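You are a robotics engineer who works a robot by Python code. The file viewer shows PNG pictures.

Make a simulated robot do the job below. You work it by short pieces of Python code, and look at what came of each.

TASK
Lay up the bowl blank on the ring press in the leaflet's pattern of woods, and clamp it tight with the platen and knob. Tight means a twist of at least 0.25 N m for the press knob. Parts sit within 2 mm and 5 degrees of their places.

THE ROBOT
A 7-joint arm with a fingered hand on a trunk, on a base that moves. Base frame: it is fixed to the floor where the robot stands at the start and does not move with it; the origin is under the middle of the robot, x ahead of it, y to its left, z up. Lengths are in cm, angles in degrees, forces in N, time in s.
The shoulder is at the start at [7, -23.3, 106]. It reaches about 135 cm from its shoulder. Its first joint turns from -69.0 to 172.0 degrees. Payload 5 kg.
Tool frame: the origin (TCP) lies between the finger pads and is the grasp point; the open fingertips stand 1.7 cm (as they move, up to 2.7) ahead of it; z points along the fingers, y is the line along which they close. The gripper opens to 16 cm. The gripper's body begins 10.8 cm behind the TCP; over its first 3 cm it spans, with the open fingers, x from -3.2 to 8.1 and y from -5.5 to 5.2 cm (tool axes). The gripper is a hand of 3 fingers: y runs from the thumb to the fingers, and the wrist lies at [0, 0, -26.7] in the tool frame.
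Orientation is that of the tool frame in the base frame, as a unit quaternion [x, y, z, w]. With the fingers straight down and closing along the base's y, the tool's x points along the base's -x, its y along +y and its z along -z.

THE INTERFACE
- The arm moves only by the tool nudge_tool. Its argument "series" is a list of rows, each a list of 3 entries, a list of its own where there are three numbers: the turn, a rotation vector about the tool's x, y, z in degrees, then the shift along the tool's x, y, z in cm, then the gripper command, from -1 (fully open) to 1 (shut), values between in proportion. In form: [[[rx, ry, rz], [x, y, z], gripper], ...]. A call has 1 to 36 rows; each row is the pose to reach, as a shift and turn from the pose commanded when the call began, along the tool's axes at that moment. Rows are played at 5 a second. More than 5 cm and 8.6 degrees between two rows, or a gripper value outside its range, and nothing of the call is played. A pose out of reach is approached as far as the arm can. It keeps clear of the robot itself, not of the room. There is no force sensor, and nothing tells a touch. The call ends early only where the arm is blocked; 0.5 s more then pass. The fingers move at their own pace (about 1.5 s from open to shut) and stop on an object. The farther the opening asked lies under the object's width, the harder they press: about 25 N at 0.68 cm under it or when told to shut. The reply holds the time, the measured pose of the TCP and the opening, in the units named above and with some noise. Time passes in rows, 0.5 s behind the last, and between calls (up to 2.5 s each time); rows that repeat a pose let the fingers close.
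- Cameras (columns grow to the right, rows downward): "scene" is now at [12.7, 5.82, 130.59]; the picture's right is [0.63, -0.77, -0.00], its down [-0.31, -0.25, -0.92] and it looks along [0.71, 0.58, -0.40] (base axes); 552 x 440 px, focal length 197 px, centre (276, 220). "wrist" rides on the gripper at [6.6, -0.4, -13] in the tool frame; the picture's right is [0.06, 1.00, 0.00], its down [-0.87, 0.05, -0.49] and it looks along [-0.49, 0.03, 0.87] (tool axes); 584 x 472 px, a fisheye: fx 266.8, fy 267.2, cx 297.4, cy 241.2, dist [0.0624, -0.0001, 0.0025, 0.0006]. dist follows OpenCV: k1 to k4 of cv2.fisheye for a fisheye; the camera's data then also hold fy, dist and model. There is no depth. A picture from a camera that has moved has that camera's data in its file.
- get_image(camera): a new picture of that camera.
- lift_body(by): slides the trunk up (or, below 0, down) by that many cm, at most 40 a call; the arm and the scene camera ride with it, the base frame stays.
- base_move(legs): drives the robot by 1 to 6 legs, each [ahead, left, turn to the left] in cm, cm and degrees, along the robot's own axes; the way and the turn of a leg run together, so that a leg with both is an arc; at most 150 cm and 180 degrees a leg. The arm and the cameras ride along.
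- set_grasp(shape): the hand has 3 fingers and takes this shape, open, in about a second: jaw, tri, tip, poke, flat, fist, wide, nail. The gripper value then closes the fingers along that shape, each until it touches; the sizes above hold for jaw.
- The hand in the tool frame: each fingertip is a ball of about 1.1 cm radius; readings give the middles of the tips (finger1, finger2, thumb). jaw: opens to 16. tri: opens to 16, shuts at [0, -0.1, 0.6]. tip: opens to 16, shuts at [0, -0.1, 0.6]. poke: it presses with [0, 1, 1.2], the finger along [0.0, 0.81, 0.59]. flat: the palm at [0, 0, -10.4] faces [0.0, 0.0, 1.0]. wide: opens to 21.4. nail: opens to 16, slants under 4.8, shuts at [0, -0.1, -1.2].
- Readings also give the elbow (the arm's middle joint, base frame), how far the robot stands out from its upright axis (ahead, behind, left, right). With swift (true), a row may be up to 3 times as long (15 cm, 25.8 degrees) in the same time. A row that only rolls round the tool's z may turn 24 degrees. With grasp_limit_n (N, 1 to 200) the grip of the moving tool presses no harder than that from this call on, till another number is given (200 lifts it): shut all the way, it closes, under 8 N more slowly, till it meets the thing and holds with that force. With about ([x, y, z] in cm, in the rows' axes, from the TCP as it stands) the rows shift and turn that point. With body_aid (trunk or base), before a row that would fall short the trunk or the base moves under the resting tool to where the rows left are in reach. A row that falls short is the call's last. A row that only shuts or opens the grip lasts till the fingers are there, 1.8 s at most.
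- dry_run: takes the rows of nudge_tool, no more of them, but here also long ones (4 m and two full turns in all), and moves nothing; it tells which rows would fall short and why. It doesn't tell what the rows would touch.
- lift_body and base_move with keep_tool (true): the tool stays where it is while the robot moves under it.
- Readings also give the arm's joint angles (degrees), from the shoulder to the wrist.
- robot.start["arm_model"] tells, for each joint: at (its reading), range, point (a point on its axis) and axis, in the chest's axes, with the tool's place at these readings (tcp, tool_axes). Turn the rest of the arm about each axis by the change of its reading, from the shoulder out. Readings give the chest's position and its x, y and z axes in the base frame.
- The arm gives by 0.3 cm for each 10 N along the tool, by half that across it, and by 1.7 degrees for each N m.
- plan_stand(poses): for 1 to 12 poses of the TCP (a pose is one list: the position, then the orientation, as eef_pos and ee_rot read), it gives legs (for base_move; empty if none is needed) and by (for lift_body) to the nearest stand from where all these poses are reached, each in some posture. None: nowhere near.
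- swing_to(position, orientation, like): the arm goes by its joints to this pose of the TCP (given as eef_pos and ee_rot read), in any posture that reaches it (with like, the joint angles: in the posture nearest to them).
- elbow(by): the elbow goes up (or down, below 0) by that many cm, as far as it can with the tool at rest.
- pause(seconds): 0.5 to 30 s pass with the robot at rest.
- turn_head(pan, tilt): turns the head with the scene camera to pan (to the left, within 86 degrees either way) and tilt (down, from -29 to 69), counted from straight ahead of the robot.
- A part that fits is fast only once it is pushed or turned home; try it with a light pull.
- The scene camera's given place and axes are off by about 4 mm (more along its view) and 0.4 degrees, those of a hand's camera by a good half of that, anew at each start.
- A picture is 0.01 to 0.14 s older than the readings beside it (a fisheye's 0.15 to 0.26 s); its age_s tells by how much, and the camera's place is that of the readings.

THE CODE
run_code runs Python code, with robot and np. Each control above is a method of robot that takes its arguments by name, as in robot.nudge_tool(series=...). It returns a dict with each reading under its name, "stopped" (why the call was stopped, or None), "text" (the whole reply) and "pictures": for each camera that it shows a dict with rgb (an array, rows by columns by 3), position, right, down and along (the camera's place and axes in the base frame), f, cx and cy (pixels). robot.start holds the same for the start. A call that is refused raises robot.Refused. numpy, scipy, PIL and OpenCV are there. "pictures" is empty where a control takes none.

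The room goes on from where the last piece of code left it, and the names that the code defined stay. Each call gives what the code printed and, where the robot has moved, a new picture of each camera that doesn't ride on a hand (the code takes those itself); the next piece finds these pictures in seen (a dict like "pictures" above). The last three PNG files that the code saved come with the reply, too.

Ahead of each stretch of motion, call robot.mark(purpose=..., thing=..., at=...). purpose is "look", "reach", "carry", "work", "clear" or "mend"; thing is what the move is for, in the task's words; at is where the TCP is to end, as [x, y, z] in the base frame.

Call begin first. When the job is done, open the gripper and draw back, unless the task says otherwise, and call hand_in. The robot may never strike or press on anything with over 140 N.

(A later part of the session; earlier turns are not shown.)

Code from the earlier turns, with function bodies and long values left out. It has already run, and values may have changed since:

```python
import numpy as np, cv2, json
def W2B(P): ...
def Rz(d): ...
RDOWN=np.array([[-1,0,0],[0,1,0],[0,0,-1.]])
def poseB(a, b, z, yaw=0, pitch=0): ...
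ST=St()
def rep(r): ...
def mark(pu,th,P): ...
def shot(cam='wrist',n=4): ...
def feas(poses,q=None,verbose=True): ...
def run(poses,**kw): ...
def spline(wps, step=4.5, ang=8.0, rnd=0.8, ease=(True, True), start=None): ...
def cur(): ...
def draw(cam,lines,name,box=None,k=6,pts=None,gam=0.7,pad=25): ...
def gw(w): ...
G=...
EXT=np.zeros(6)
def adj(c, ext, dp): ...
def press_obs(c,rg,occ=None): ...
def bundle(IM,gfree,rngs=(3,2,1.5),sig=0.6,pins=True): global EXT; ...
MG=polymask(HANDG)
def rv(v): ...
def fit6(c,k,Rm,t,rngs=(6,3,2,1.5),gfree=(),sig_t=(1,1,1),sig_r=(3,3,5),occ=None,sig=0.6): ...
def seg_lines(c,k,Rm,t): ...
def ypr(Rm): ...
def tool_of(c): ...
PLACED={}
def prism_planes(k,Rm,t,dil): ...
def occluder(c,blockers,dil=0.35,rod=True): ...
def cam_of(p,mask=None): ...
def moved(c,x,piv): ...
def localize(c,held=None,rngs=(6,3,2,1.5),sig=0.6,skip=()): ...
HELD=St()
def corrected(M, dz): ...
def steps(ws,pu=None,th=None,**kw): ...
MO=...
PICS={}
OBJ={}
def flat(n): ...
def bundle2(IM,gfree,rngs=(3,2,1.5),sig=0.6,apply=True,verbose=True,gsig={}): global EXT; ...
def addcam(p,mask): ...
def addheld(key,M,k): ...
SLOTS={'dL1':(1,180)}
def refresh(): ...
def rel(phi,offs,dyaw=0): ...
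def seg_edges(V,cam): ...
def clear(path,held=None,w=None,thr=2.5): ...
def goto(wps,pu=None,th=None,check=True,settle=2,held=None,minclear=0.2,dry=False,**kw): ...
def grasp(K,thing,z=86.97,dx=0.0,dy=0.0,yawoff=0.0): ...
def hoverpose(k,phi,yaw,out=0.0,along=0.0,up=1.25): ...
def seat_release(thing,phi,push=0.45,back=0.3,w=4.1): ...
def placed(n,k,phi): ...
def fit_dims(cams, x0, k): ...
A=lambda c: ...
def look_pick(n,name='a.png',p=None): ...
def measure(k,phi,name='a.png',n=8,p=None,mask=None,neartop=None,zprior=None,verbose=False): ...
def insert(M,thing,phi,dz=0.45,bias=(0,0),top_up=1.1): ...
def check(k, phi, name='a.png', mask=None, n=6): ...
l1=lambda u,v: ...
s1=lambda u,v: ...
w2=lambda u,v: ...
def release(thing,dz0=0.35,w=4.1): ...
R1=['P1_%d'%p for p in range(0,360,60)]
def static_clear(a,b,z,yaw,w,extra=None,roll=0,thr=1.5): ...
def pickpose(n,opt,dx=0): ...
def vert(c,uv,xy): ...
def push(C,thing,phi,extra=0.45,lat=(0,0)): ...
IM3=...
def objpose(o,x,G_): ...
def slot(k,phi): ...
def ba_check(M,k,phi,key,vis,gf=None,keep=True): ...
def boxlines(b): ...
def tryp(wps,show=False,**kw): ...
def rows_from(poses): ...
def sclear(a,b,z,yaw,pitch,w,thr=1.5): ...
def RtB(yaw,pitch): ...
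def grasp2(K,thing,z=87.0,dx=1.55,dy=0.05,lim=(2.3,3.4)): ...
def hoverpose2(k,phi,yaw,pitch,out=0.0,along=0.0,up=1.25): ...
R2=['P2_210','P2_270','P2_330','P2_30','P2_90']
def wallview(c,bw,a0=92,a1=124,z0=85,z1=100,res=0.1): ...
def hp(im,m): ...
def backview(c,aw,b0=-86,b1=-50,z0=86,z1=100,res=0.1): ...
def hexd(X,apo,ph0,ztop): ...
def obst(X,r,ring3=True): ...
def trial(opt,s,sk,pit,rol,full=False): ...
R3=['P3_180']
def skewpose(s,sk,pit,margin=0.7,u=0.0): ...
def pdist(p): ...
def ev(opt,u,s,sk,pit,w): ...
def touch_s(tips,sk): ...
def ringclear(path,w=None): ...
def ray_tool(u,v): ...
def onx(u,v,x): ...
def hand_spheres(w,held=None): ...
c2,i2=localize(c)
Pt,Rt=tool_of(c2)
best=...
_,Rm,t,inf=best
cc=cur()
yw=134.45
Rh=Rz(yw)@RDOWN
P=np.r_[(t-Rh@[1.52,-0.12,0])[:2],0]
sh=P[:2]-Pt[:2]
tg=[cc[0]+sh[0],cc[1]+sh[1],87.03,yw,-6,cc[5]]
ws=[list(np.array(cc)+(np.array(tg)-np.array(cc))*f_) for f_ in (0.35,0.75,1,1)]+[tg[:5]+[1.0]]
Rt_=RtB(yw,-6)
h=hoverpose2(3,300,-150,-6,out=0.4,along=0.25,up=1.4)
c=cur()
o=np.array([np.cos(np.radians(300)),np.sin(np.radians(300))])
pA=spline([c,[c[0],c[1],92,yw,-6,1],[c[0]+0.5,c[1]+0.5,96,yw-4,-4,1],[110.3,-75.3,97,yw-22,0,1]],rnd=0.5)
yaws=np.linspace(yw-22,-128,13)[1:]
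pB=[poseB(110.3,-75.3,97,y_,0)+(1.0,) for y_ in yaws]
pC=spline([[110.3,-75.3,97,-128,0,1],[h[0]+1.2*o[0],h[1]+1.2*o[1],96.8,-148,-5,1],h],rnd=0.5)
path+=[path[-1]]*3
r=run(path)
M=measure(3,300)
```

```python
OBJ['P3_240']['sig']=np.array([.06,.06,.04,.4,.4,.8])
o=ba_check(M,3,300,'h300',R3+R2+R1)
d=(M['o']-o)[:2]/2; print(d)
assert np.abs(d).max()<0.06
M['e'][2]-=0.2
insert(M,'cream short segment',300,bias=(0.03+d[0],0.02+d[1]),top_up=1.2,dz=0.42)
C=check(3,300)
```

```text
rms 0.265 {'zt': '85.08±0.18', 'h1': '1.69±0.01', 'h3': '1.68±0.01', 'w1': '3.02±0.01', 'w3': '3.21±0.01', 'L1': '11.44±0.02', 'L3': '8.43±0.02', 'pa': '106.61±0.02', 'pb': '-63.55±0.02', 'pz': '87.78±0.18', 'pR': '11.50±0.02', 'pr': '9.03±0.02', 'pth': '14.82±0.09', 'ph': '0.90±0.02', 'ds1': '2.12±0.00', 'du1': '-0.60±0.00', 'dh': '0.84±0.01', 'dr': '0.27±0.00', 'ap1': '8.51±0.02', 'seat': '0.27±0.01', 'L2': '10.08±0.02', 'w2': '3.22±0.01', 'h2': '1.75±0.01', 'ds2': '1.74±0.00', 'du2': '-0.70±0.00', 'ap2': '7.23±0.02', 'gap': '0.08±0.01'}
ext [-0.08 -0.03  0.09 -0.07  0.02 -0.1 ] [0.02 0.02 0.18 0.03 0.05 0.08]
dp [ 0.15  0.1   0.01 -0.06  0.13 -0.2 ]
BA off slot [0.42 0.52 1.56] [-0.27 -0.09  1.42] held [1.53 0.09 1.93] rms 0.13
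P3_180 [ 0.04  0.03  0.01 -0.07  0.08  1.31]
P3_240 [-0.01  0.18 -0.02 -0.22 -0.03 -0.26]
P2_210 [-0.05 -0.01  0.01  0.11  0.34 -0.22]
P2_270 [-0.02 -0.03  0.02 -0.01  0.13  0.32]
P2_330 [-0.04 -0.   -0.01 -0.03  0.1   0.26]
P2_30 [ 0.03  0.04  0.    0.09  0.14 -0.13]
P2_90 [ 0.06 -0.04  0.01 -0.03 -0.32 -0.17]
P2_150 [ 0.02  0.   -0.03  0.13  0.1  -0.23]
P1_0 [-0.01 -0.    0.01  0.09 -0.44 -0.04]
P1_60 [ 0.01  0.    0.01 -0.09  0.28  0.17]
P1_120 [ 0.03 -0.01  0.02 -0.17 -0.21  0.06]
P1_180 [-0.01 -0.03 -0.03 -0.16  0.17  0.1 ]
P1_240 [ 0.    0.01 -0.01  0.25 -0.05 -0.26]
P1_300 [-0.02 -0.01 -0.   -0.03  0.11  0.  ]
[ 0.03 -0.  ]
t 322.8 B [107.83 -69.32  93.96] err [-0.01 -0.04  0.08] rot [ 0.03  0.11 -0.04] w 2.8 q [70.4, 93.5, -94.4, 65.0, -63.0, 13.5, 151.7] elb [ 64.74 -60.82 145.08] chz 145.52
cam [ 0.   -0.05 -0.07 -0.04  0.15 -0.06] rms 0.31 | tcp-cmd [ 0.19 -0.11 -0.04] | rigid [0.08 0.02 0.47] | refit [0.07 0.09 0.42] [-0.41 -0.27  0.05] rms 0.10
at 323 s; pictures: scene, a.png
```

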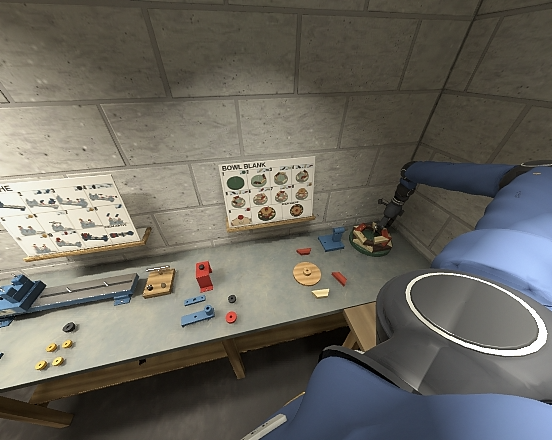

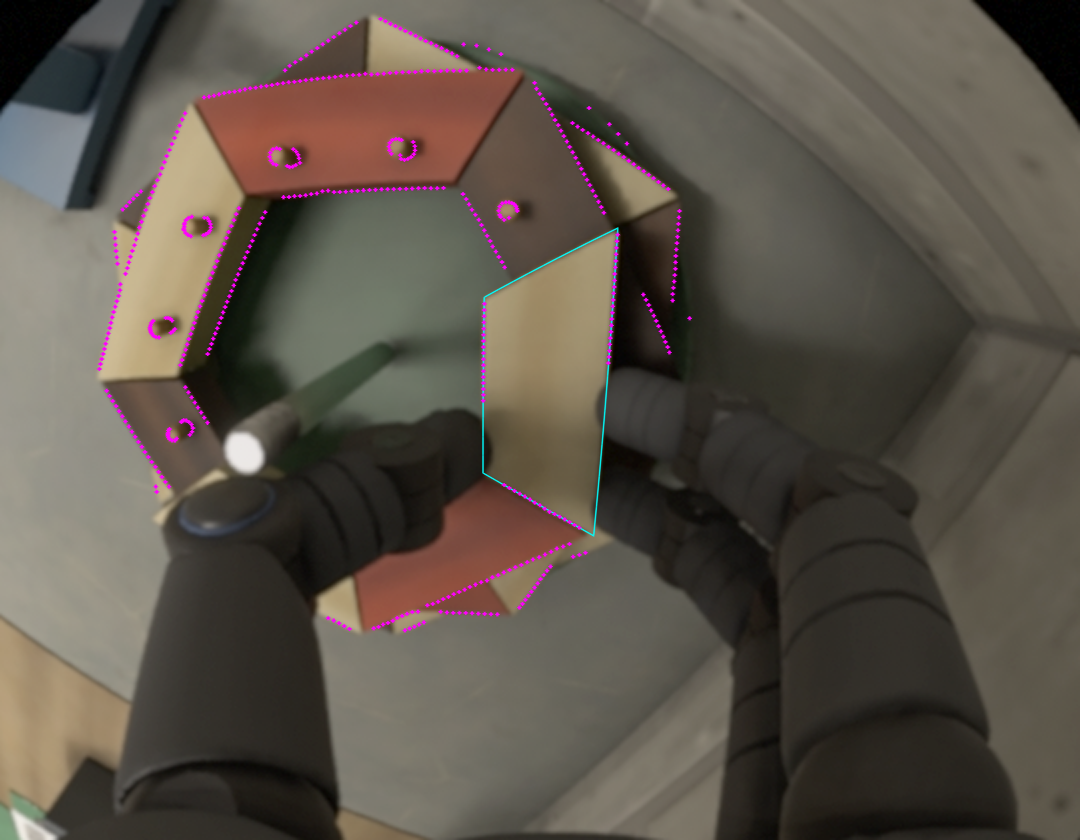

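```python
push(C,'cream short segment',300,extra=0.3,lat=(-0.02,0.0))
C=check(3,300)
```

```text
t 324.1 B [107.83 -69.23  93.56] err [-0.01  0.03  0.45] rot [-0.33 -0.08 -0.06] w 2.88 q [70.0, 93.4, -94.6, 65.0, -62.3, 13.5, 151.9] elb [ 64.52 -60.71 144.96] chz 145.38
cam [ 0.   -0.05 -0.02 -0.1   0.06 -0.16] rms 0.30 | tcp-cmd [ 0.18 -0.08  0.42] | rigid [0.03 0.03 0.16] | refit [-0.01  0.11  0.19] [-0.24 -0.68  0.14] rms 0.11
at 324 s; pictures: scene, a.png
```

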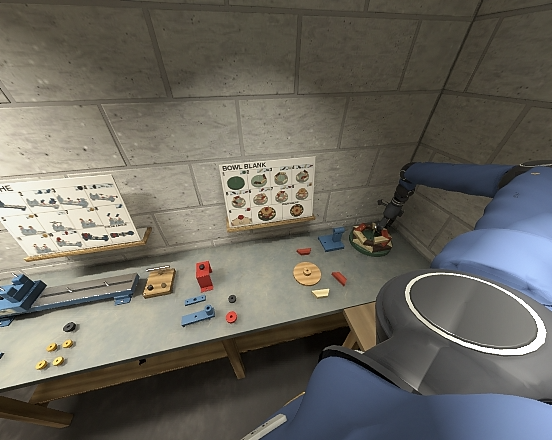

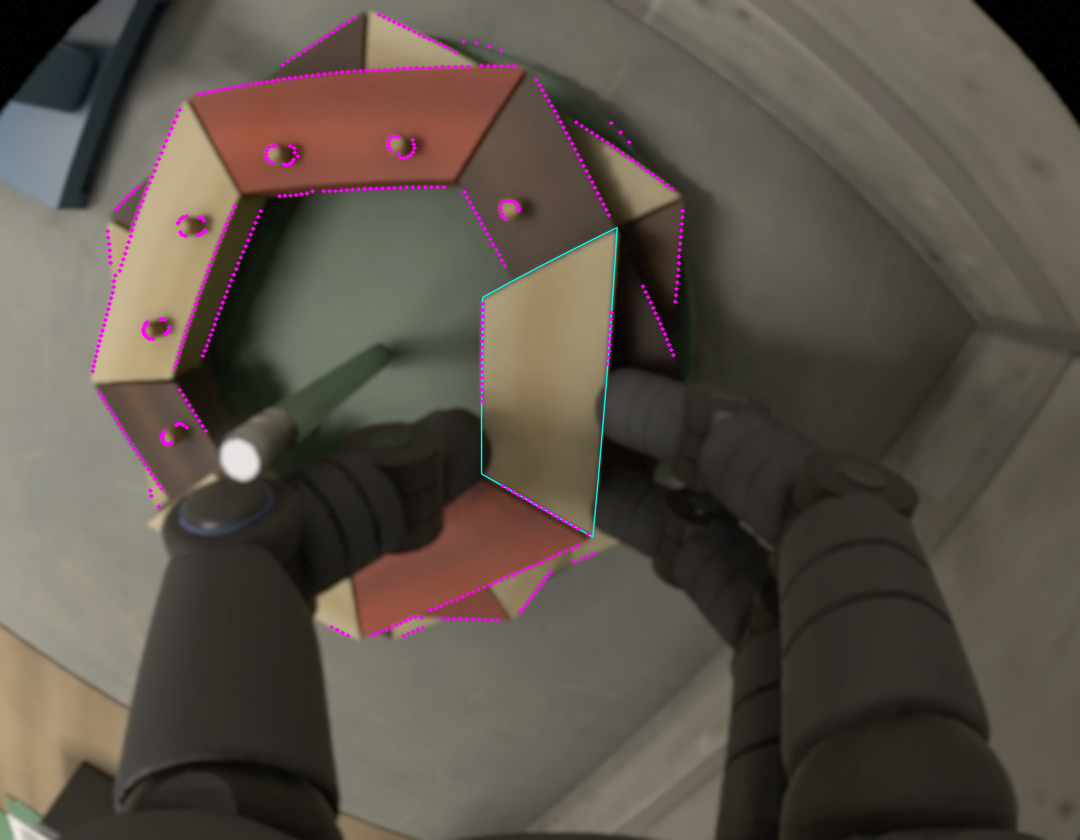

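```python
placed('cS3',3,300); R3.append('P3_300')
release('cream short segment',dz0=0.5,w=3.9)
p=shot(n=8); c=cam_of(p,MG); c2,i2=localize(c,skip=('cS3',)); Rs,ts=slot(3,300)
for nt in (False,True):
    c2['neartop']=nt; Rm,t,i1=fit6(c2,3,Rs,ts,rngs=(4,2,1.5),sig_t=(.5,.5,.3),sig_r=(1,1,3))
    print(nt,Rs.T@(t-ts),ypr(Rs.T@Rm),i1['rms'],i1['sd'])
draw(c2,[],'a.png',box=(170,100,370,330),k=5,gam=0.7);
```

```text
t 325.6 B [107.83 -69.11  93.72] err [-0.01  0.15  0.11] rot [ 0.05  0.23 -0.1 ] w 3.83 q [70.0, 93.5, -94.4, 65.2, -62.7, 13.6, 152.0] elb [ 64.72 -60.66 144.98] chz 145.35
False [-0.03  0.05  0.09] [ 0.57 -0.76 -0.12] 0.16085970118542706 [0.02 0.02 0.04 0.84 0.84 0.26]
True [-0.05  0.08  0.14] [ 0.36 -0.2  -0.1 ] 0.1195125769974284 [0.02 0.02 0.04 0.52 0.91 0.24]
at 326 s; pictures: scene, a.png
```

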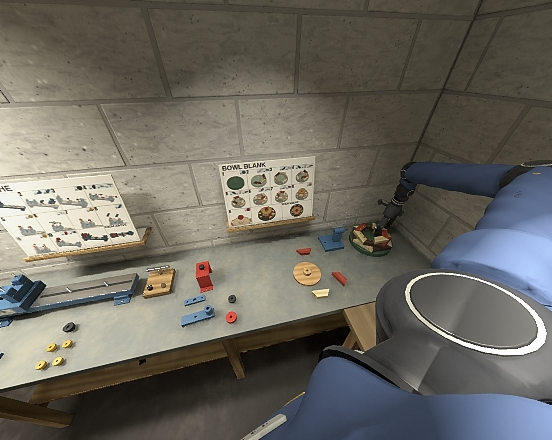

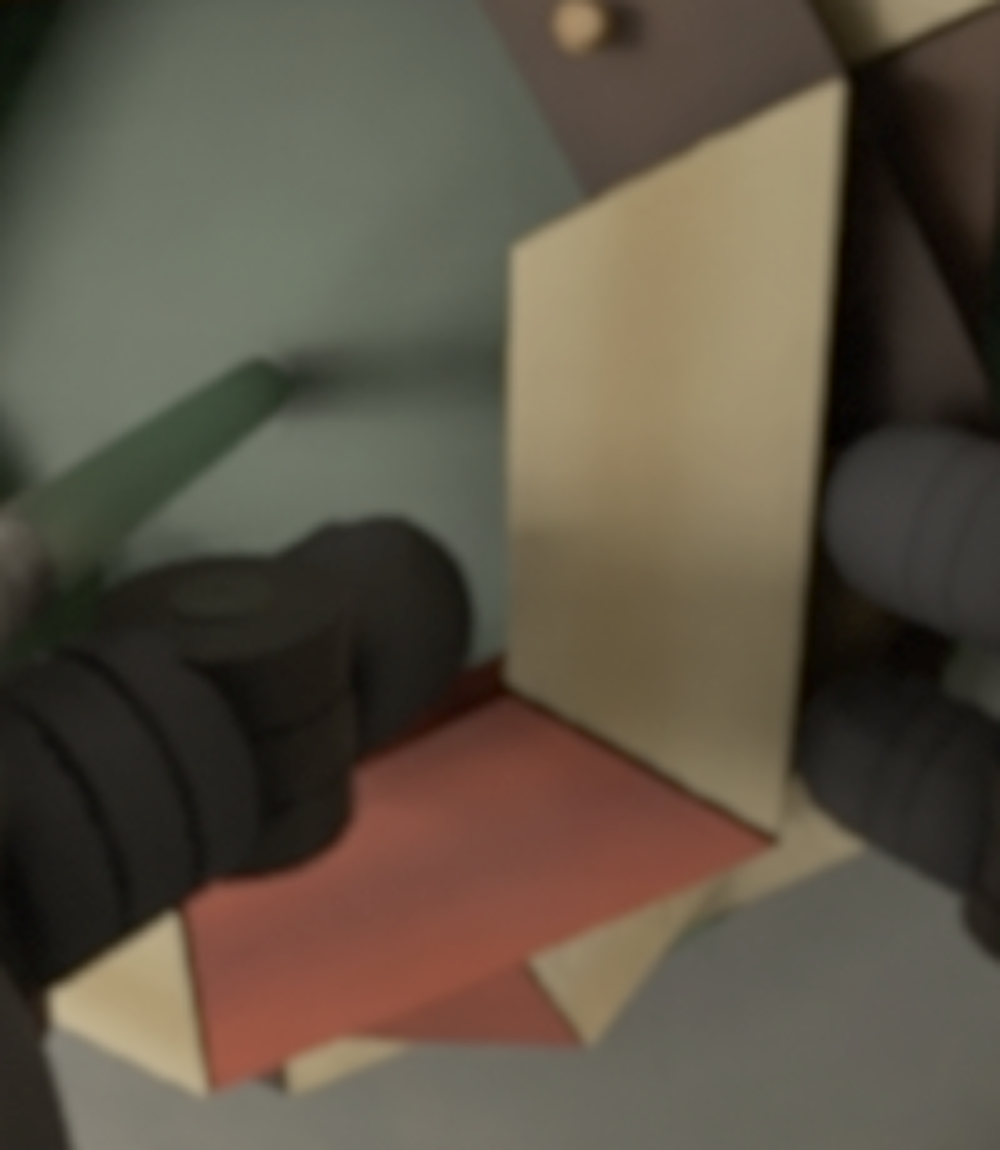

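```python
a,b,z,yw=pickpose('rS2','T',1.62); print(a,b,yw)
for da in (0,-0.5,-1,-2):
    print(da,[min(sclear(a+da,b,zz,yw,-5,4.2,thr=9).values()) for zz in (87,88,89,89.5,90.5,92,95)])
c=cur(); g=gw(3.9); g2=gw(4.3); o=np.array([np.cos(np.radians(300)),np.sin(np.radians(300))])
wps=[(c[0]+.1*o[0],c[1]+.1*o[1],96.5,c[3],-6,g),(112,-67,98,-142,-5,g),(112,-57,99.6,-122,-5,g),(104.5,-43,99.8,-102,-5,g2),(103.5,-31,96,yw,-5,g2),(a-2,b-0.5,90.8,yw,-5,g2),(a-0.6,b,89.3,yw,-5,g2)]
goto(wps,dry=True,settle=3,rnd=0.6,minclear=0.3,step=4)
```

```text
106.57942006097927 -25.250105100358248 -93.72672152173772
0 [0.92, 0.16, -0.44, -0.65, -0.8, -0.8, -0.73]
-0.5 [1.23, 0.54, 0.0, -0.17, -0.3, -0.3, -0.62]
-1 [1.58, 0.94, 0.46, 0.31, 0.2, 0.2, -0.23]
-2 [2.33, 1.79, 1.41, 1.28, 1.2, 1.2, 0.71]
clearance {'shelf': (-0.02, 15), 'leaflet': (2.27, 15), 'blue': (0.54, 10), 'bluetip': (2.06, 7), 'rod': (-0.09, 1)} rows 19
n 19 maxerr 0.00 min margins [ 95.  54.  54.  42.   9. 102.  22.] end [ 71.  80. -92.  99. -66.  -3. 137.]
Traceback (most recent call last):
  File "code171", line 6, in <module>
    goto(wps,dry=True,settle=3,rnd=0.6,minclear=0.3,step=4)
    ~~~~^^^^^^^^^^^^^^^^^^^^^^^^^^^^^^^^^^^^^^^^^^^^^^^^^^^
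  File "code64", line 22, in goto
    if m<minclear: raise RuntimeError('clearance')
                   ^^^^^^^^^^^^^^^^^^^^^^^^^^^^^^^
RuntimeError: clearance
at 326 s; pictures: scene
```

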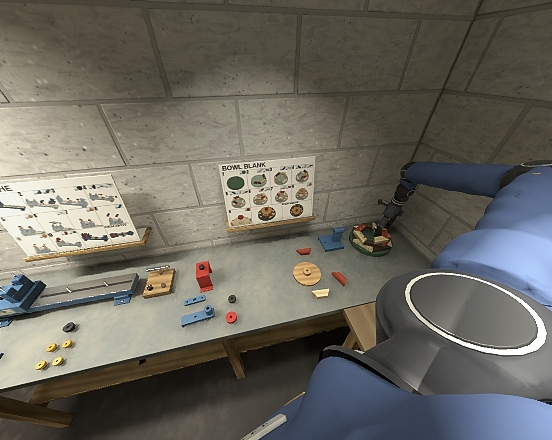

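```python
gW=gw(7.6)
wps=[(c[0]+.1*o[0],c[1]+.1*o[1],96.2,c[3],-6,g),(c[0]+2.2*o[0],c[1]+2.2*o[1],98,-149,-6,g),(113.5,-66,99.3,-138,-5,g),(112,-56,100,-120,-5,g),(104,-43,100,-102,-5,gw(5)),(102.5,-31,96,yw,-5,gw(7)),(a-2.2,b-0.5,92,yw,-5,gW),(a-1.6,b,90.5,yw,-5,gW)]
goto(wps,'reach','red short segment',settle=3,rnd=0.6,minclear=0.3,step=4)
MO_=MO; MO=np.zeros_like(MO_); K=look_pick('rS2'); MO=MO_
```

```text
clearance {'shelf': (0.8, 15), 'blue': (0.39, 11), 'bluetip': (2.29, 8), 'rod': (0.48, 0)} rows 19
n 19 maxerr 0.00 min margins [ 94.  53.  54.  41.   9. 102.  22.] end [ 72.  81. -92. 101. -67.  -3. 138.]
t 329.7 B [104.89 -25.17  90.44] err [-0.09  0.08 -0.06] rot [ 0.28 -0.09  0.06] w 7.5 q [72.1, 81.3, -92.7, 101.3, -66.5, -3.5, 137.7] elb [ 74.49 -54.62 141.74] chz 145.39
rS2 at [106.94 -23.51  84.88] [ 0.01 -0.02 -4.12] rms 0.12 n 95 tcp-cmd [ 0.11  0.22 -0.13] in tool [1.13 1.76 5.61]
at 330 s; pictures: scene, a.png
```

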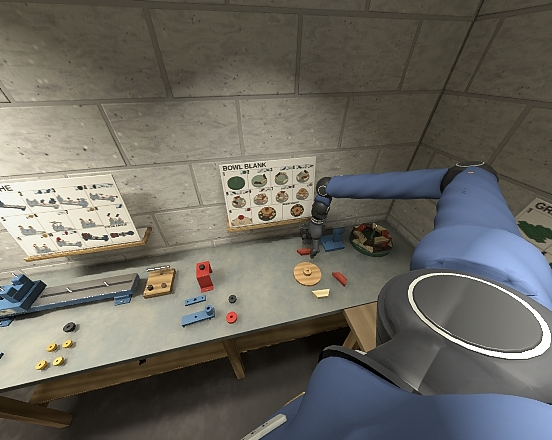

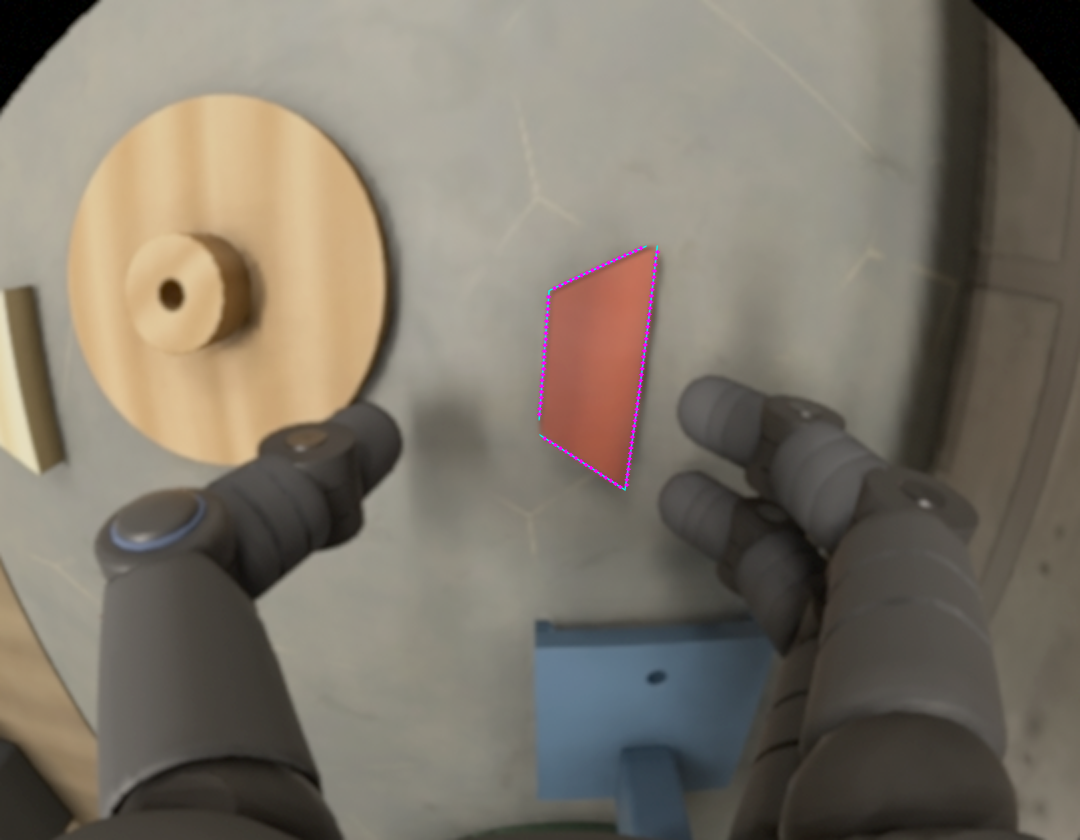

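```python
P_platen=[PICS['rS2'][-1]]
cc=cur(); yawp=ypr(K['R'])[2]; y_=K['Rt'][:,1]; yt=np.degrees(np.arctan2(-y_[0],y_[1])); yaw=cc[3]+((yawp+90-yt)+90)%180-90
Rh=Rz(yaw)@RDOWN; F=np.array(cc[:3])+K['t']-K['Pt']-Rh@[1.62,0.02,0]; print(F,yaw)
ws=[[*(F-Rh@[0,dy_,0])[:2],z_,yaw,-5,gw(w_)] for dy_,z_,w_ in ((1.6,89.6,7.6),(1.25,88.4,7.2),(0.7,87.4,6.3),(0.2,87.0,5.3),(0,87.0,4.5),(0,87.0,4.5))]
print(clear([poseB(*w[:5])+(w[5],) for w in ws]))
ws.append(ws[-1][:5]+[1.0])
r=steps(ws,'reach','red short segment'); print(r['gripper_width'],r['fingertips'])
Rt_=RtB(yaw,-5); HELD.k=3; HELD.n='rS2'; HELD.R=Rt_.T@Rz(yaw+90); HELD.t=Rt_.T@Rh@np.array([1.62,0.05,87.0-85.25])
h=hoverpose2(3,0,-90,-5,out=0.4,along=0.25,up=1.4); print(h)
c=cur()
wps=[(c[0]-0.6,c[1],87.8,c[3],-5,1),(c[0]-2.5,c[1]-0.3,90,c[3],-5,1),(102,-29,96.5,yaw,-5,1),(102.5,-38,100.3,yaw,-5,1),(106,-48,100.3,-92,-5,1),(113,-57,99.6,-90,-5,1),(h[0]+0.9,h[1],97.8,-90,-5,1),h]
goto(wps,dry=True,held=3,settle=3,rnd=0.6,minclear=0.3,step=4)
```

```text
[106.7  -25.34  85.01] -94.18239301767288
clearance {'shelf': (0.75, 1), 'leaflet': (1.57, 4)} rows 6
0.75
t 332.1 B [106.64 -25.32  87.15] err [-0.06  0.02  0.15] rot [ 0.25  0.3  -0.09] w 2.92 q [69.6, 79.0, -93.2, 96.9, -63.5, -3.3, 136.1] elb [ 75.71 -53.48 140.24] chz 145.39
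2.92 [[1.49, 2.46, 0.58], [-1.49, 2.49, 0.61], [-0.04, -2.46, 0.47]]
[np.float64(112.73042648839116), np.float64(-64.81910255024783), np.float64(94.85259493789617), np.float64(-90.18376052632217), -5, 1.0]
clearance {'shelf': (0.67, 0), 'leaflet': (1.98, 0), 'blue': (1.59, 9), 'bluetip': (2.3, 10), 'rod': (0.39, 17)} rows 18
n 18 maxerr 0.00 min margins [ 94.  54.  52.  39.   6. 100.  34.] end [ 76.  84. -95.  53. -73.  15.  86.]
at 332 s; pictures: scene
```

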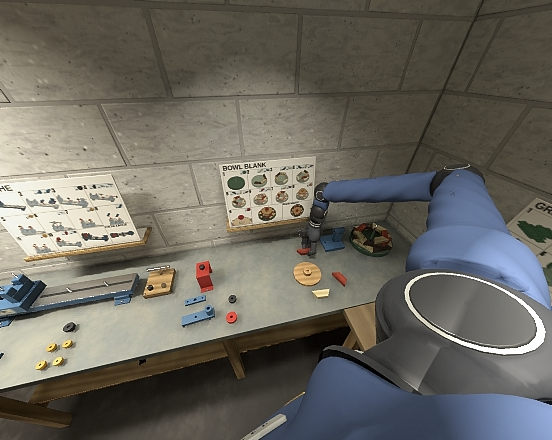

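```python
goto(wps,'carry','red short segment',held=3,settle=3,rnd=0.6,minclear=0.3,step=4)
M=measure(3,0)
```

```text
clearance {'shelf': (0.67, 0), 'leaflet': (1.98, 0), 'blue': (1.59, 9), 'bluetip': (2.3, 10), 'rod': (0.39, 17)} rows 18
n 18 maxerr 0.00 min margins [ 94.  54.  52.  39.   6. 100.  34.] end [ 76.  84. -95.  53. -73.  15.  86.]
t 335.8 B [112.78 -64.8   94.92] err [0.05 0.02 0.07] rot [ 0.24  0.13 -0.14] w 2.9 q [70.7, 84.5, -89.3, 53.5, -74.0, 14.2, 86.2] elb [ 72.1  -56.68 142.78] chz 145.71
   neartop False [1.34 0.11 1.9 ] [-0.61  0.51] rms 0.352 n 68
   neartop True [1.44 0.12 2.02] [-0.73  0.1 ] rms 0.284 n 64
held [1.44 0.12 2.02] True | cam [ 0.15  0.03  0.02  0.03 -0.04 -0.16] rms 0.42 n 465 | tcp-cmd [ 0.11  0.01 -0.05] tcp over seat 3.15
  off slot (out,along,up) [0.54 0.37 1.28] tilt/yaw [-0.7   0.06  0.84]
at 336 s; pictures: scene, a.png
```

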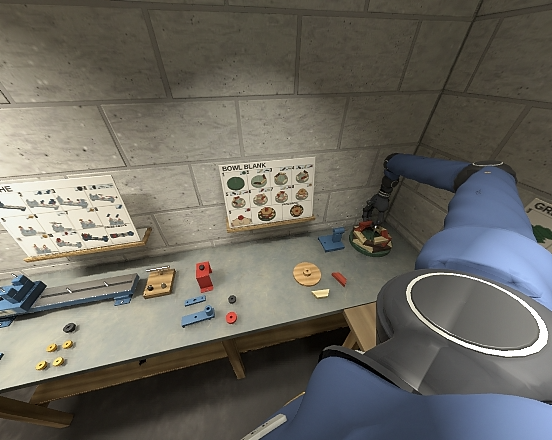

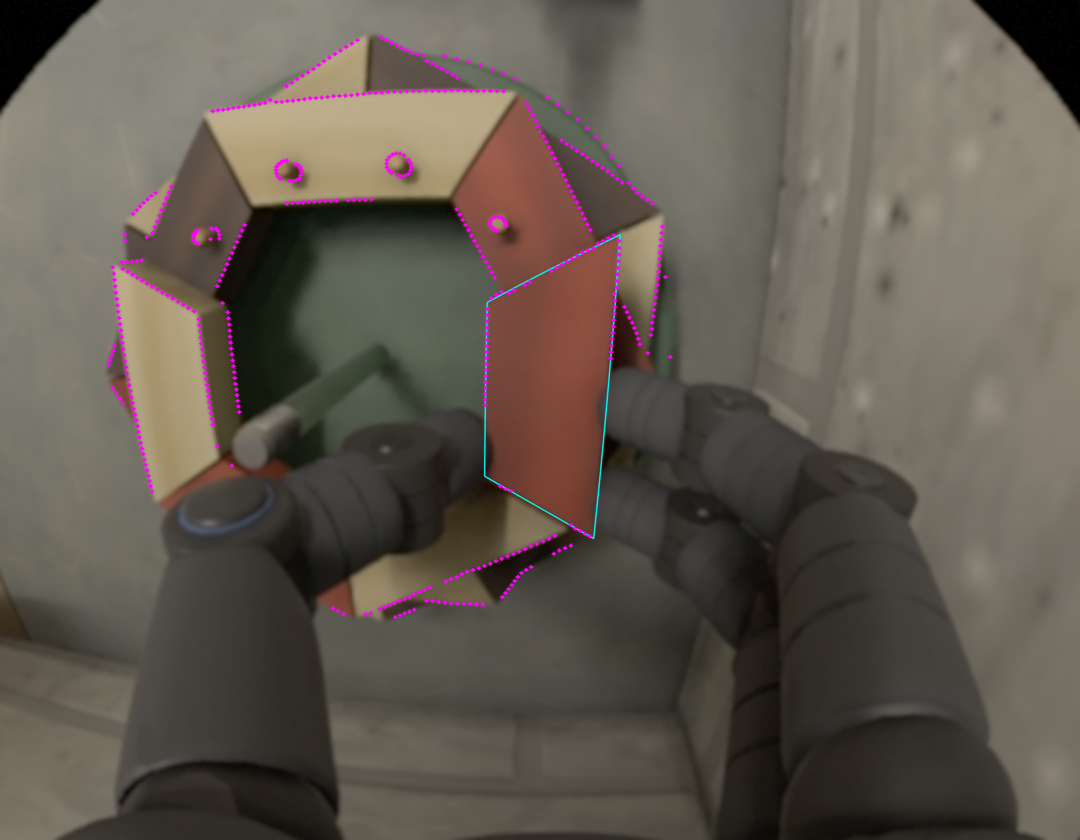

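```python
def refresh():
    for n,(k,phi) in SLOTS.items():
        key='P%d_%d'%(k,phi)
        PLACED[n]=(k,)+(objpose(OBJ[key],OBJ[key]['x'],G) if key=='P3_180' else slot(k,phi))
OBJ['P3_300']['sig']=np.array([.04,.04,.04,.4,.4,.6]); OBJ['P3_240']['sig']=np.array([.03,.03,.04,.4,.4,.6]); OBJ['P3_240']['x'][:]=0
o=ba_check(M,3,0,'h0_',R3+R2+R1)
c=adj(IM3[-1][0],EXT,IM3[-1][0]['dp']); Pt,Rt=tool_of(c); Rs,ts=slot(3,0)
c3=dict(c); rgb=c['rgb'].astype(float); 
for name,im in (('rgb',c['rgb']),('redness',np.clip(np.repeat((2.5*(rgb[...,0]-rgb[...,1])+40)[...,None],3,2),0,255).astype(np.uint8))):
    c3=dict(c); c3['rgb']=im
    for k_ in [k_ for k_ in c3 if k_ not in ('rgb','position','right','down','along','f','fy','cx','cy','dist','model','mask','dp','age_s')]: print('key',k_)
    c3['neartop']=True; Rm,t,i1=fit6(c3,3,Rt@HELD.R,Pt+Rt@HELD.t,sig_t=(.5,.5,.12),sig_r=(1.0,0.7,3))
    print(name,Rs.T@(t-ts),ypr(Rs.T@Rm),Rt.T@(t-Pt),i1['rms'],len(i1['m']))
c['neartop']=True; Rm,t,i1=fit6(c,3,Rt@HELD.R,Pt+Rt@HELD.t,sig_t=(.5,.5,.12),sig_r=(1.0,0.7,3))
draw(c,seg_lines(c,3,Rm,t),'a.png',box=(230,100,370,290),k=6,gam=0.8,pts=i1['m']);
```

```text
rms 0.269 {'zt': '85.07±0.18', 'h1': '1.69±0.01', 'h3': '1.69±0.01', 'w1': '3.02±0.00', 'w3': '3.21±0.01', 'L1': '11.44±0.02', 'L3': '8.45±0.02', 'pa': '106.61±0.02', 'pb': '-63.55±0.02', 'pz': '87.77±0.18', 'pR': '11.50±0.02', 'pr': '9.03±0.02', 'pth': '14.83±0.09', 'ph': '0.90±0.02', 'ds1': '2.12±0.00', 'du1': '-0.60±0.00', 'dh': '0.84±0.01', 'dr': '0.26±0.00', 'ap1': '8.51±0.02', 'seat': '0.27±0.01', 'L2': '10.08±0.02', 'w2': '3.22±0.01', 'h2': '1.75±0.01', 'ds2': '1.74±0.00', 'du2': '-0.70±0.00', 'ap2': '7.22±0.02', 'gap': '0.09±0.01'}
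ext [-0.08 -0.02  0.09 -0.04  0.01 -0.1 ] [0.02 0.02 0.17 0.03 0.05 0.08]
dp [ 0.18  0.06  0.05 -0.01  0.12 -0.09]
BA off slot [0.53 0.4  1.26] [-1.01  0.32  0.79] held [1.42 0.12 2.06] rms 0.28
P3_180 [0.03 0.05 0.08 0.26 0.11 1.25]
P3_240 [-0.01  0.1  -0.03 -0.54 -0.13 -0.34]
P3_300 [-0.04  0.04 -0.03 -0.1  -0.07 -0.25]
P2_210 [-0.04 -0.01  0.    0.1   0.32 -0.23]
P2_270 [-0.02 -0.04  0.02 -0.03  0.15  0.3 ]
P2_330 [-0.05 -0.01 -0.01 -0.04  0.11  0.22]
P2_30 [ 0.03  0.05  0.    0.1   0.13 -0.14]
P2_90 [ 0.06 -0.03  0.01 -0.06 -0.36 -0.08]
P2_150 [ 0.02  0.04 -0.04  0.27  0.06 -0.37]
P1_0 [-0.01 -0.    0.01  0.11 -0.43 -0.09]
P1_60 [ 0.01 -0.    0.01 -0.09  0.28  0.15]
P1_120 [ 0.03 -0.01  0.02 -0.15 -0.19  0.05]
P1_180 [-0.01 -0.03 -0.02 -0.16  0.17  0.08]
P1_240 [ 0.    0.   -0.01  0.27 -0.   -0.28]
P1_300 [-0.02 -0.01 -0.   -0.01  0.12 -0.02]
key all
key cmdP
key cmdR
key fl
key neartop
rgb [0.53 0.4  1.26] [-1.01  0.32  0.79] [1.42 0.12 2.06] 0.2758076332786874 65
key all
key cmdP
key cmdR
key fl
key neartop
redness [0.53 0.4  1.26] [-1.01  0.32  0.79] [1.42 0.12 2.06] 0.2758076332786874 65
at 336 s; pictures: a.png
```

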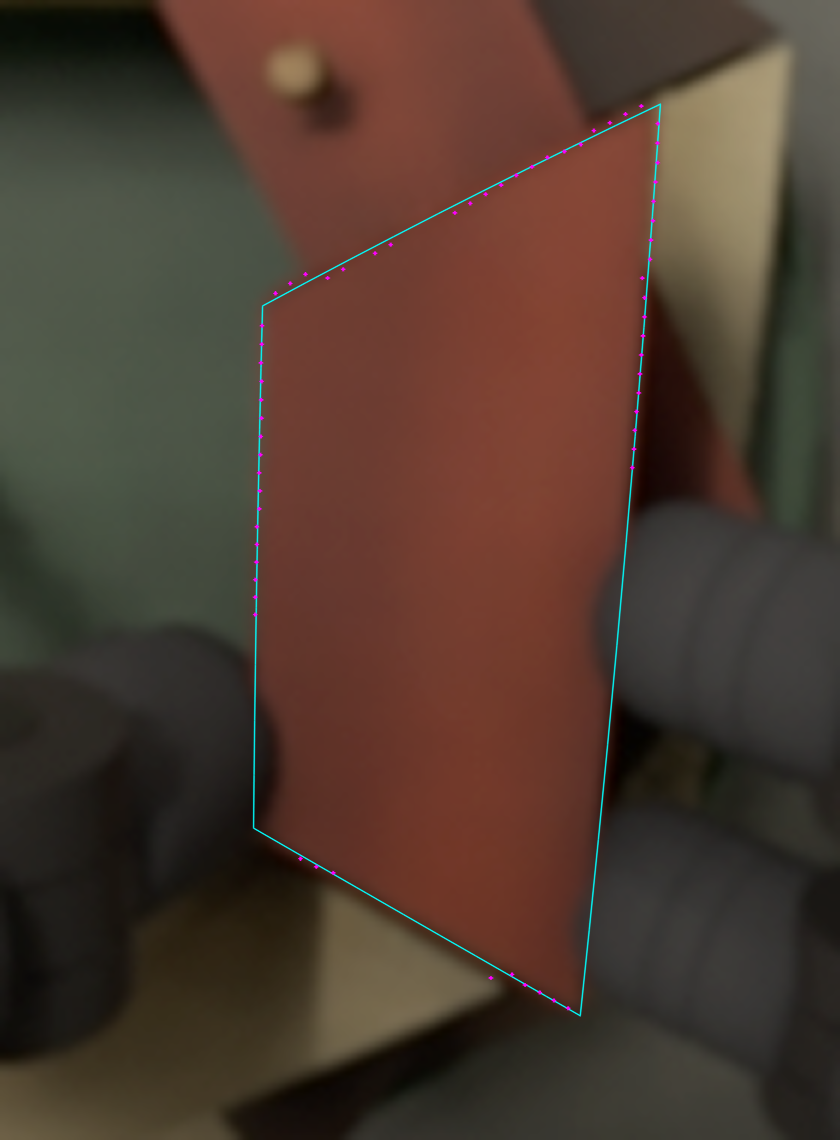

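```python
insert(M,'red short segment',0,bias=(0.03,0.02),top_up=1.2,dz=0.45)
C=check(3,0)
```

```text
t 337.7 B [112.3  -65.17  94.  ] err [ 0.1  -0.   -0.03] rot [0.24 0.15 0.18] w 2.9 q [69.5, 84.8, -89.4, 53.9, -72.9, 14.8, 87.0] elb [ 71.73 -56.72 142.64] chz 145.71
cam [-0.05 -0.04 -0.03 -0.04  0.05 -0.08] rms 0.33 | tcp-cmd [ 0.09 -0.03 -0.03] | rigid [-0.   -0.02  0.46] | refit [ 0.01 -0.04  0.41] [-0.92  0.46  0.44] rms 0.19
at 338 s; pictures: scene, a.png
```

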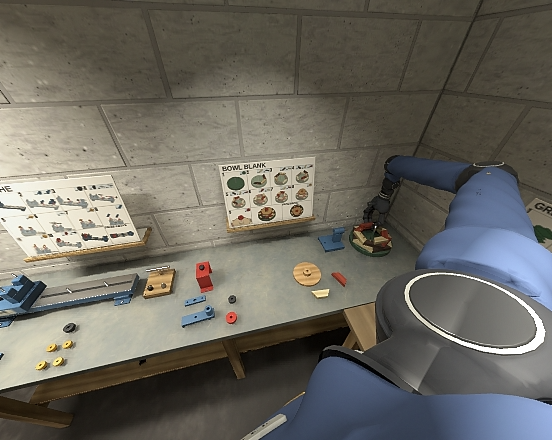

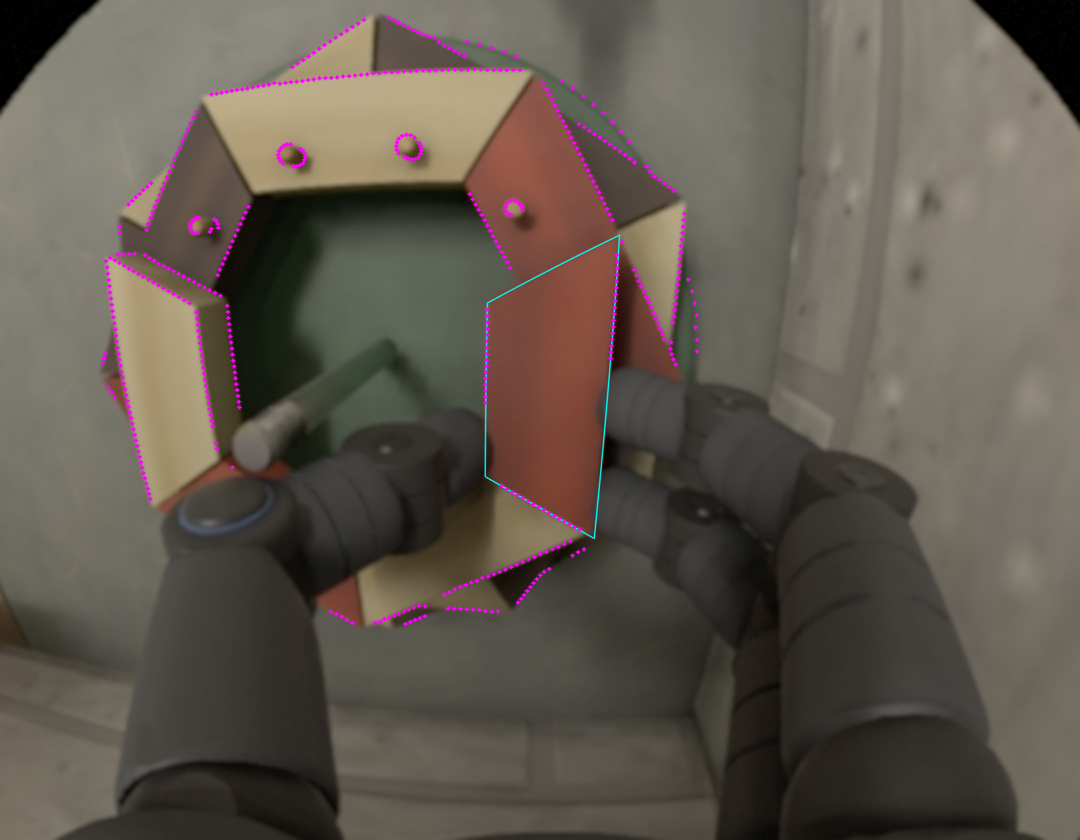

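```python
push(C,'red short segment',0,extra=0.33,lat=(0.01,0.02))
C=check(3,0)
draw(C['c'],[],'b.png',box=(170,100,370,330),k=4,gam=0.7);
```

```text
t 339.0 B [112.15 -65.15  93.6 ] err [-0.06  0.    0.37] rot [0.18 0.   0.18] w 2.91 q [68.8, 84.6, -89.4, 53.7, -72.0, 15.3, 87.1] elb [ 71.89 -56.56 142.32] chz 145.65
cam [ 0.06 -0.04 -0.09  0.05  0.05 -0.16] rms 0.35 | tcp-cmd [ 0.08 -0.01  0.27] | rigid [ 0.01  0.03 -0.03] | refit [-0.03 -0.1  -0.03] [-0.85 -0.03  0.15] rms 0.12
at 339 s; pictures: scene, a.png, b.png
```

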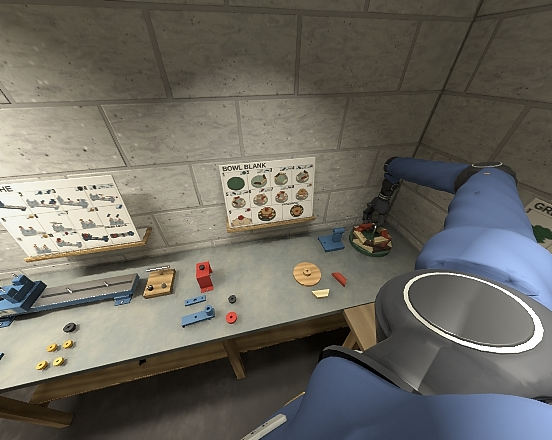

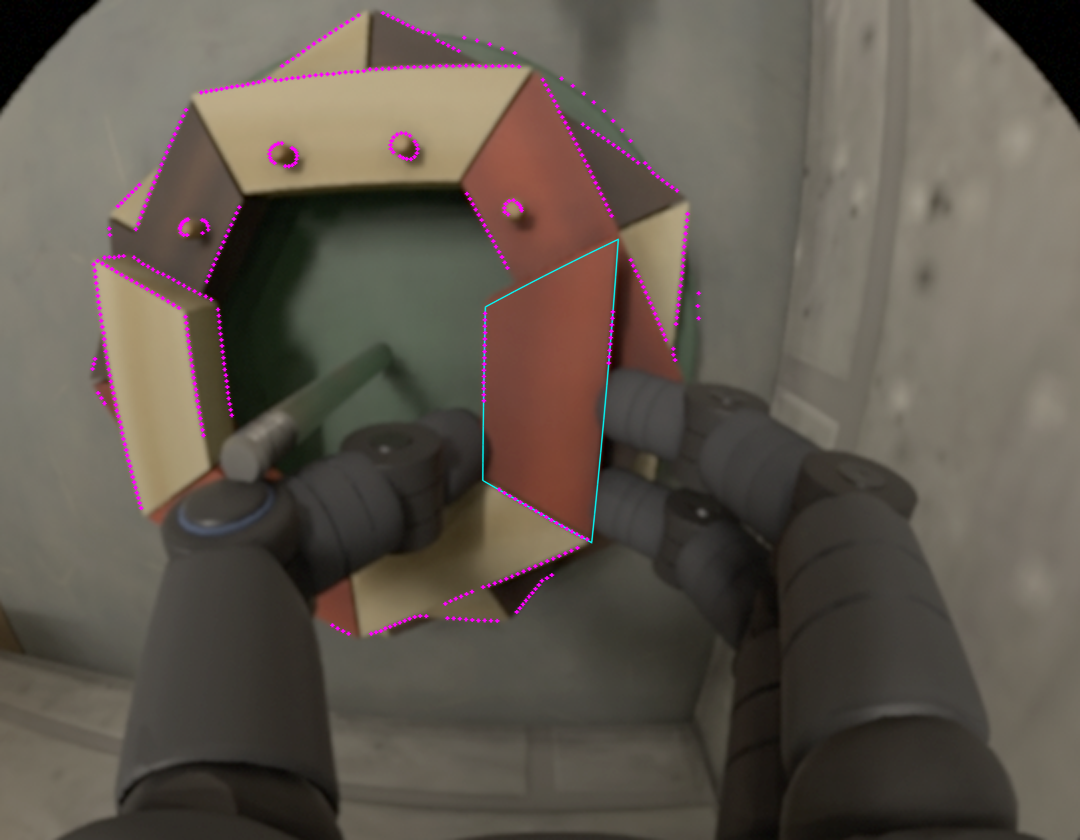

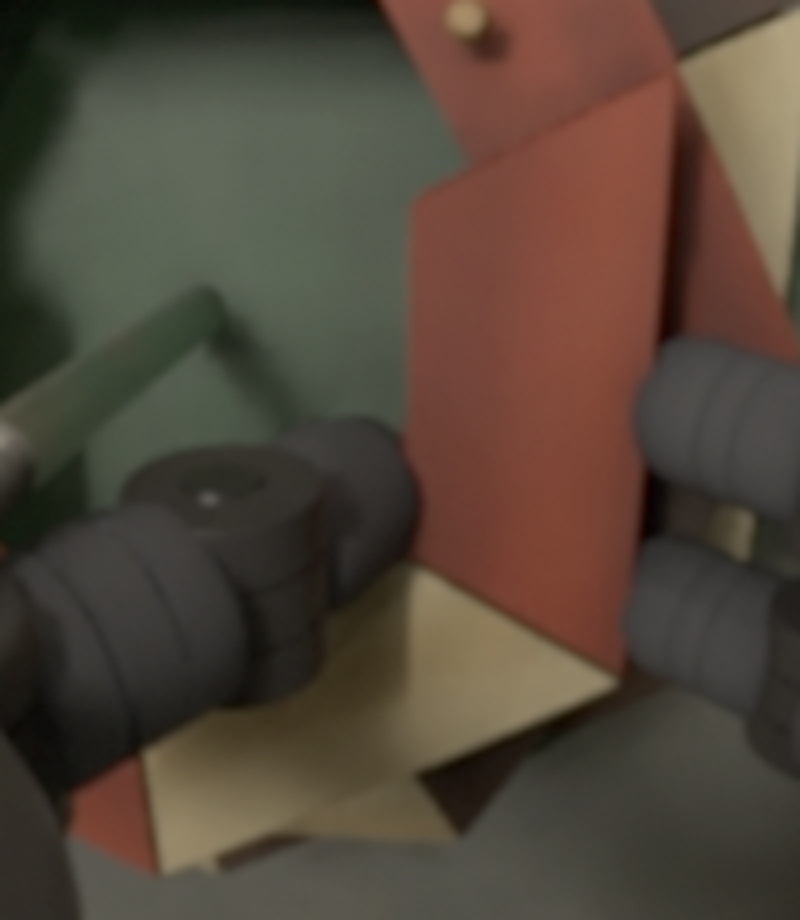

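```python
placed('rS2',3,0); R3.append('P3_0')
IM3.append((addcam(C['p'],MG),['press']+R3+R2+R1))
a,b,z,yw=pickpose('cS1','T',1.62); print(a,b,yw)
release('red short segment',dz0=0.35,w=3.9)
c=cur(); g=gw(3.9); g2=gw(4.4)
wps=[(c[0]+.1,c[1],96.2,c[3],-5,g),(c[0]+1.2,c[1]+0.2,98.3,c[3],-5,g),(112,-57,100,-90,-5,g),(102,-48,99.5,-91,-5,g2),(90,-35,95.5,-93,-5,g2),(a+1,b-1,93,yw,-5,g2),(a,b,90.5,yw,-5,g2)]
goto(wps,'reach','cream short segment',settle=3,rnd=0.6,minclear=0.3,step=4.2)
K=look_pick('cS1')
```

```text
80.88414706522553 -24.451358482250292 -94.18824563990889
t 340.3 B [112.26 -65.05  93.72] err [0.05 0.1  0.14] rot [0.19 0.26 0.19] w 3.85 q [69.0, 84.6, -89.3, 53.8, -72.4, 15.1, 87.1] elb [ 71.97 -56.52 142.62] chz 145.6
clearance {'blue': (1.99, 6), 'bluetip': (2.31, 5), 'rod': (0.21, 0)} rows 19
n 19 maxerr 0.00 min margins [94. 47. 49. 14.  6. 99. 23.] end [ 66.  95. -98. 130. -59. -16. 149.]
Traceback (most recent call last):
  File "code178", line 7, in <module>
    goto(wps,'reach','cream short segment',settle=3,rnd=0.6,minclear=0.3,step=4.2)
    ~~~~^^^^^^^^^^^^^^^^^^^^^^^^^^^^^^^^^^^^^^^^^^^^^^^^^^^^^^^^^^^^^^^^^^^^^^^^^^
  File "code64", line 22, in goto
    if m<minclear: raise RuntimeError('clearance')
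                   ^^^^^^^^^^^^^^^^^^^^^^^^^^^^^^^
RuntimeError: clearance
at 340 s; pictures: scene
```

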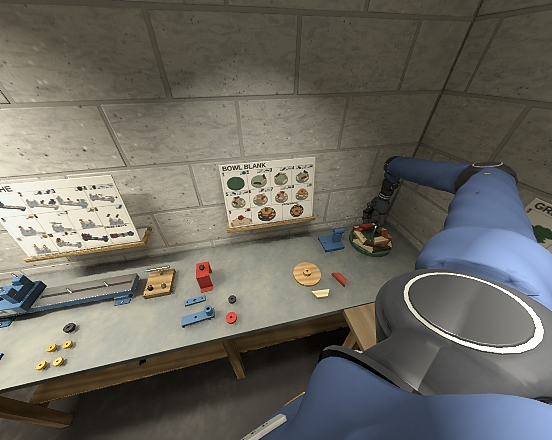

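```python
goto(wps,'reach','cream short segment',settle=3,rnd=0.6,minclear=0.2,step=4.2)
K=look_pick('cS1')
```

```text
clearance {'blue': (1.99, 6), 'bluetip': (2.31, 5), 'rod': (0.21, 0)} rows 19
n 19 maxerr 0.00 min margins [94. 47. 49. 14.  6. 99. 23.] end [ 66.  95. -98. 130. -59. -16. 149.]
t 344.4 B [ 80.88 -24.41  90.49] err [-0.    0.04 -0.01] rot [ 0.17 -0.11  0.05] w 4.43 q [67.8, 95.3, -99.2, 130.8, -59.4, -16.0, 149.2] elb [ 63.13 -61.4  145.38] chz 145.38
cS1 at [ 81.19 -22.88  84.91] [-0.01 -0.02 -4.26] rms 0.15 n 98 tcp-cmd [ 0.12  0.04 -0.02] in tool [1.03 0.07 5.68]
at 344 s; pictures: scene, a.png
```

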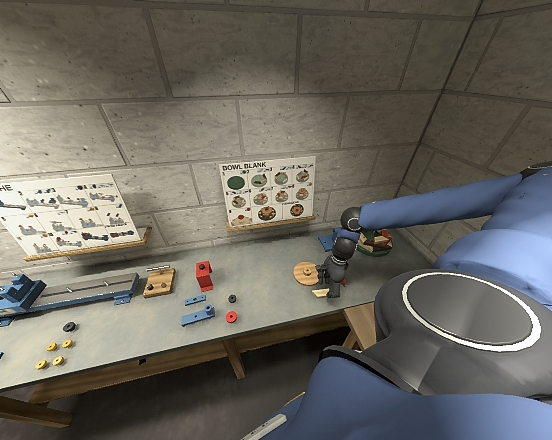

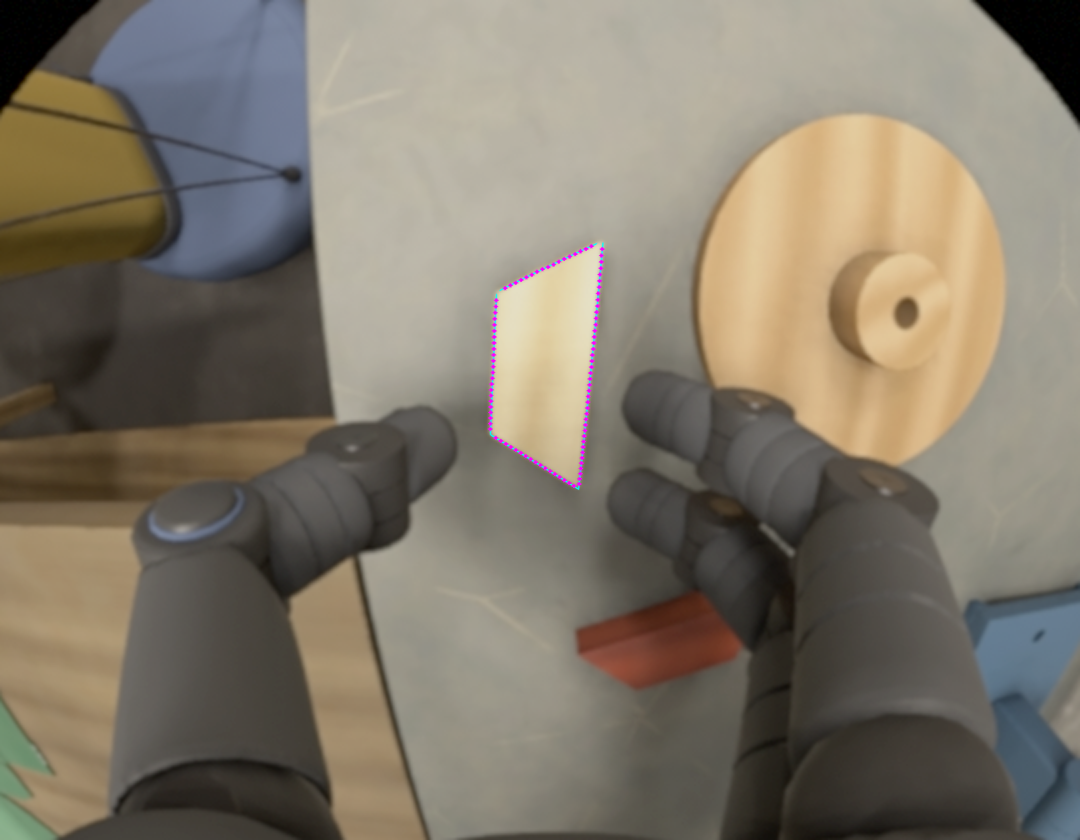

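```python
P_platen.append(PICS['cS1'][-1])
grasp2(K,'cream short segment',z=86.97,dx=1.66,dy=0.03)
h=hoverpose2(3,60,-30,-5,out=0.4,along=0.25,up=1.4); print(h)
c=cur(); o=np.array([np.cos(np.radians(60)),np.sin(np.radians(60))])
wps=[(c[0],c[1],91,c[3],-5,1),(84,-28,95,-88,-5,1),(94,-41,98.5,-66,-5,1),(103,-51,99.7,-44,-5,1),(110,-56,99,-33,-5,1),(h[0]+0.9*o[0],h[1]+0.9*o[1],97.3,-30,-5,1),h]
goto(wps,'carry','cream short segment',held=3,settle=3,rnd=0.6,minclear=0.25,step=4.2)
M=measure(3,60)
```

```text
clearance {} rows 5
t 346.9 B [ 80.91 -24.45  87.02] err [0.   0.12 0.05] rot [ 0.23  0.05 -0.16] w 2.85 q [65.1, 93.4, -101.3, 128.1, -54.8, -17.7, 147.6] elb [ 64.63 -60.94 144.53] chz 145.38
width 2.85 [[1.49, 2.41, 0.59], [-1.55, 2.42, 0.69], [-0.06, -2.32, 0.39]] held [1.5  0.05 1.86]
[np.float64(110.88323372377745), np.float64(-58.807321963790706), np.float64(94.82172587525116), np.float64(-30.17178716705012), -5, 1.0]
clearance {'rod': (0.46, 14)} rows 18
n 18 maxerr 0.00 min margins [100.  47.  47.  14.   2.  98.  24.] end [ 70.  84. -87.  62. -78.   9.  34.]
t 350.6 B [110.98 -58.79  94.93] err [0.1  0.02 0.11] rot [-0.04  0.11  0.08] w 2.83 q [69.3, 84.8, -86.0, 63.3, -78.2, 8.2, 34.3] elb [ 71.71 -56.81 142.83] chz 145.61
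   neartop False [1.43 0.02 2.16] [ 1.03 -0.29] rms 0.300 n 74
   neartop True [ 1.5  -0.    2.05] [0.25 0.31] rms 0.264 n 77
held [ 1.5  -0.    2.05] True | cam [-0.02  0.04  0.08 -0.03 -0.09 -0.05] rms 0.32 n 502 | tcp-cmd [0.01 0.04 0.1 ] tcp over seat 3.27
  off slot (out,along,up) [0.47 0.39 1.35] tilt/yaw [0.17 0.29 0.62]
at 351 s; pictures: scene, a.png
```

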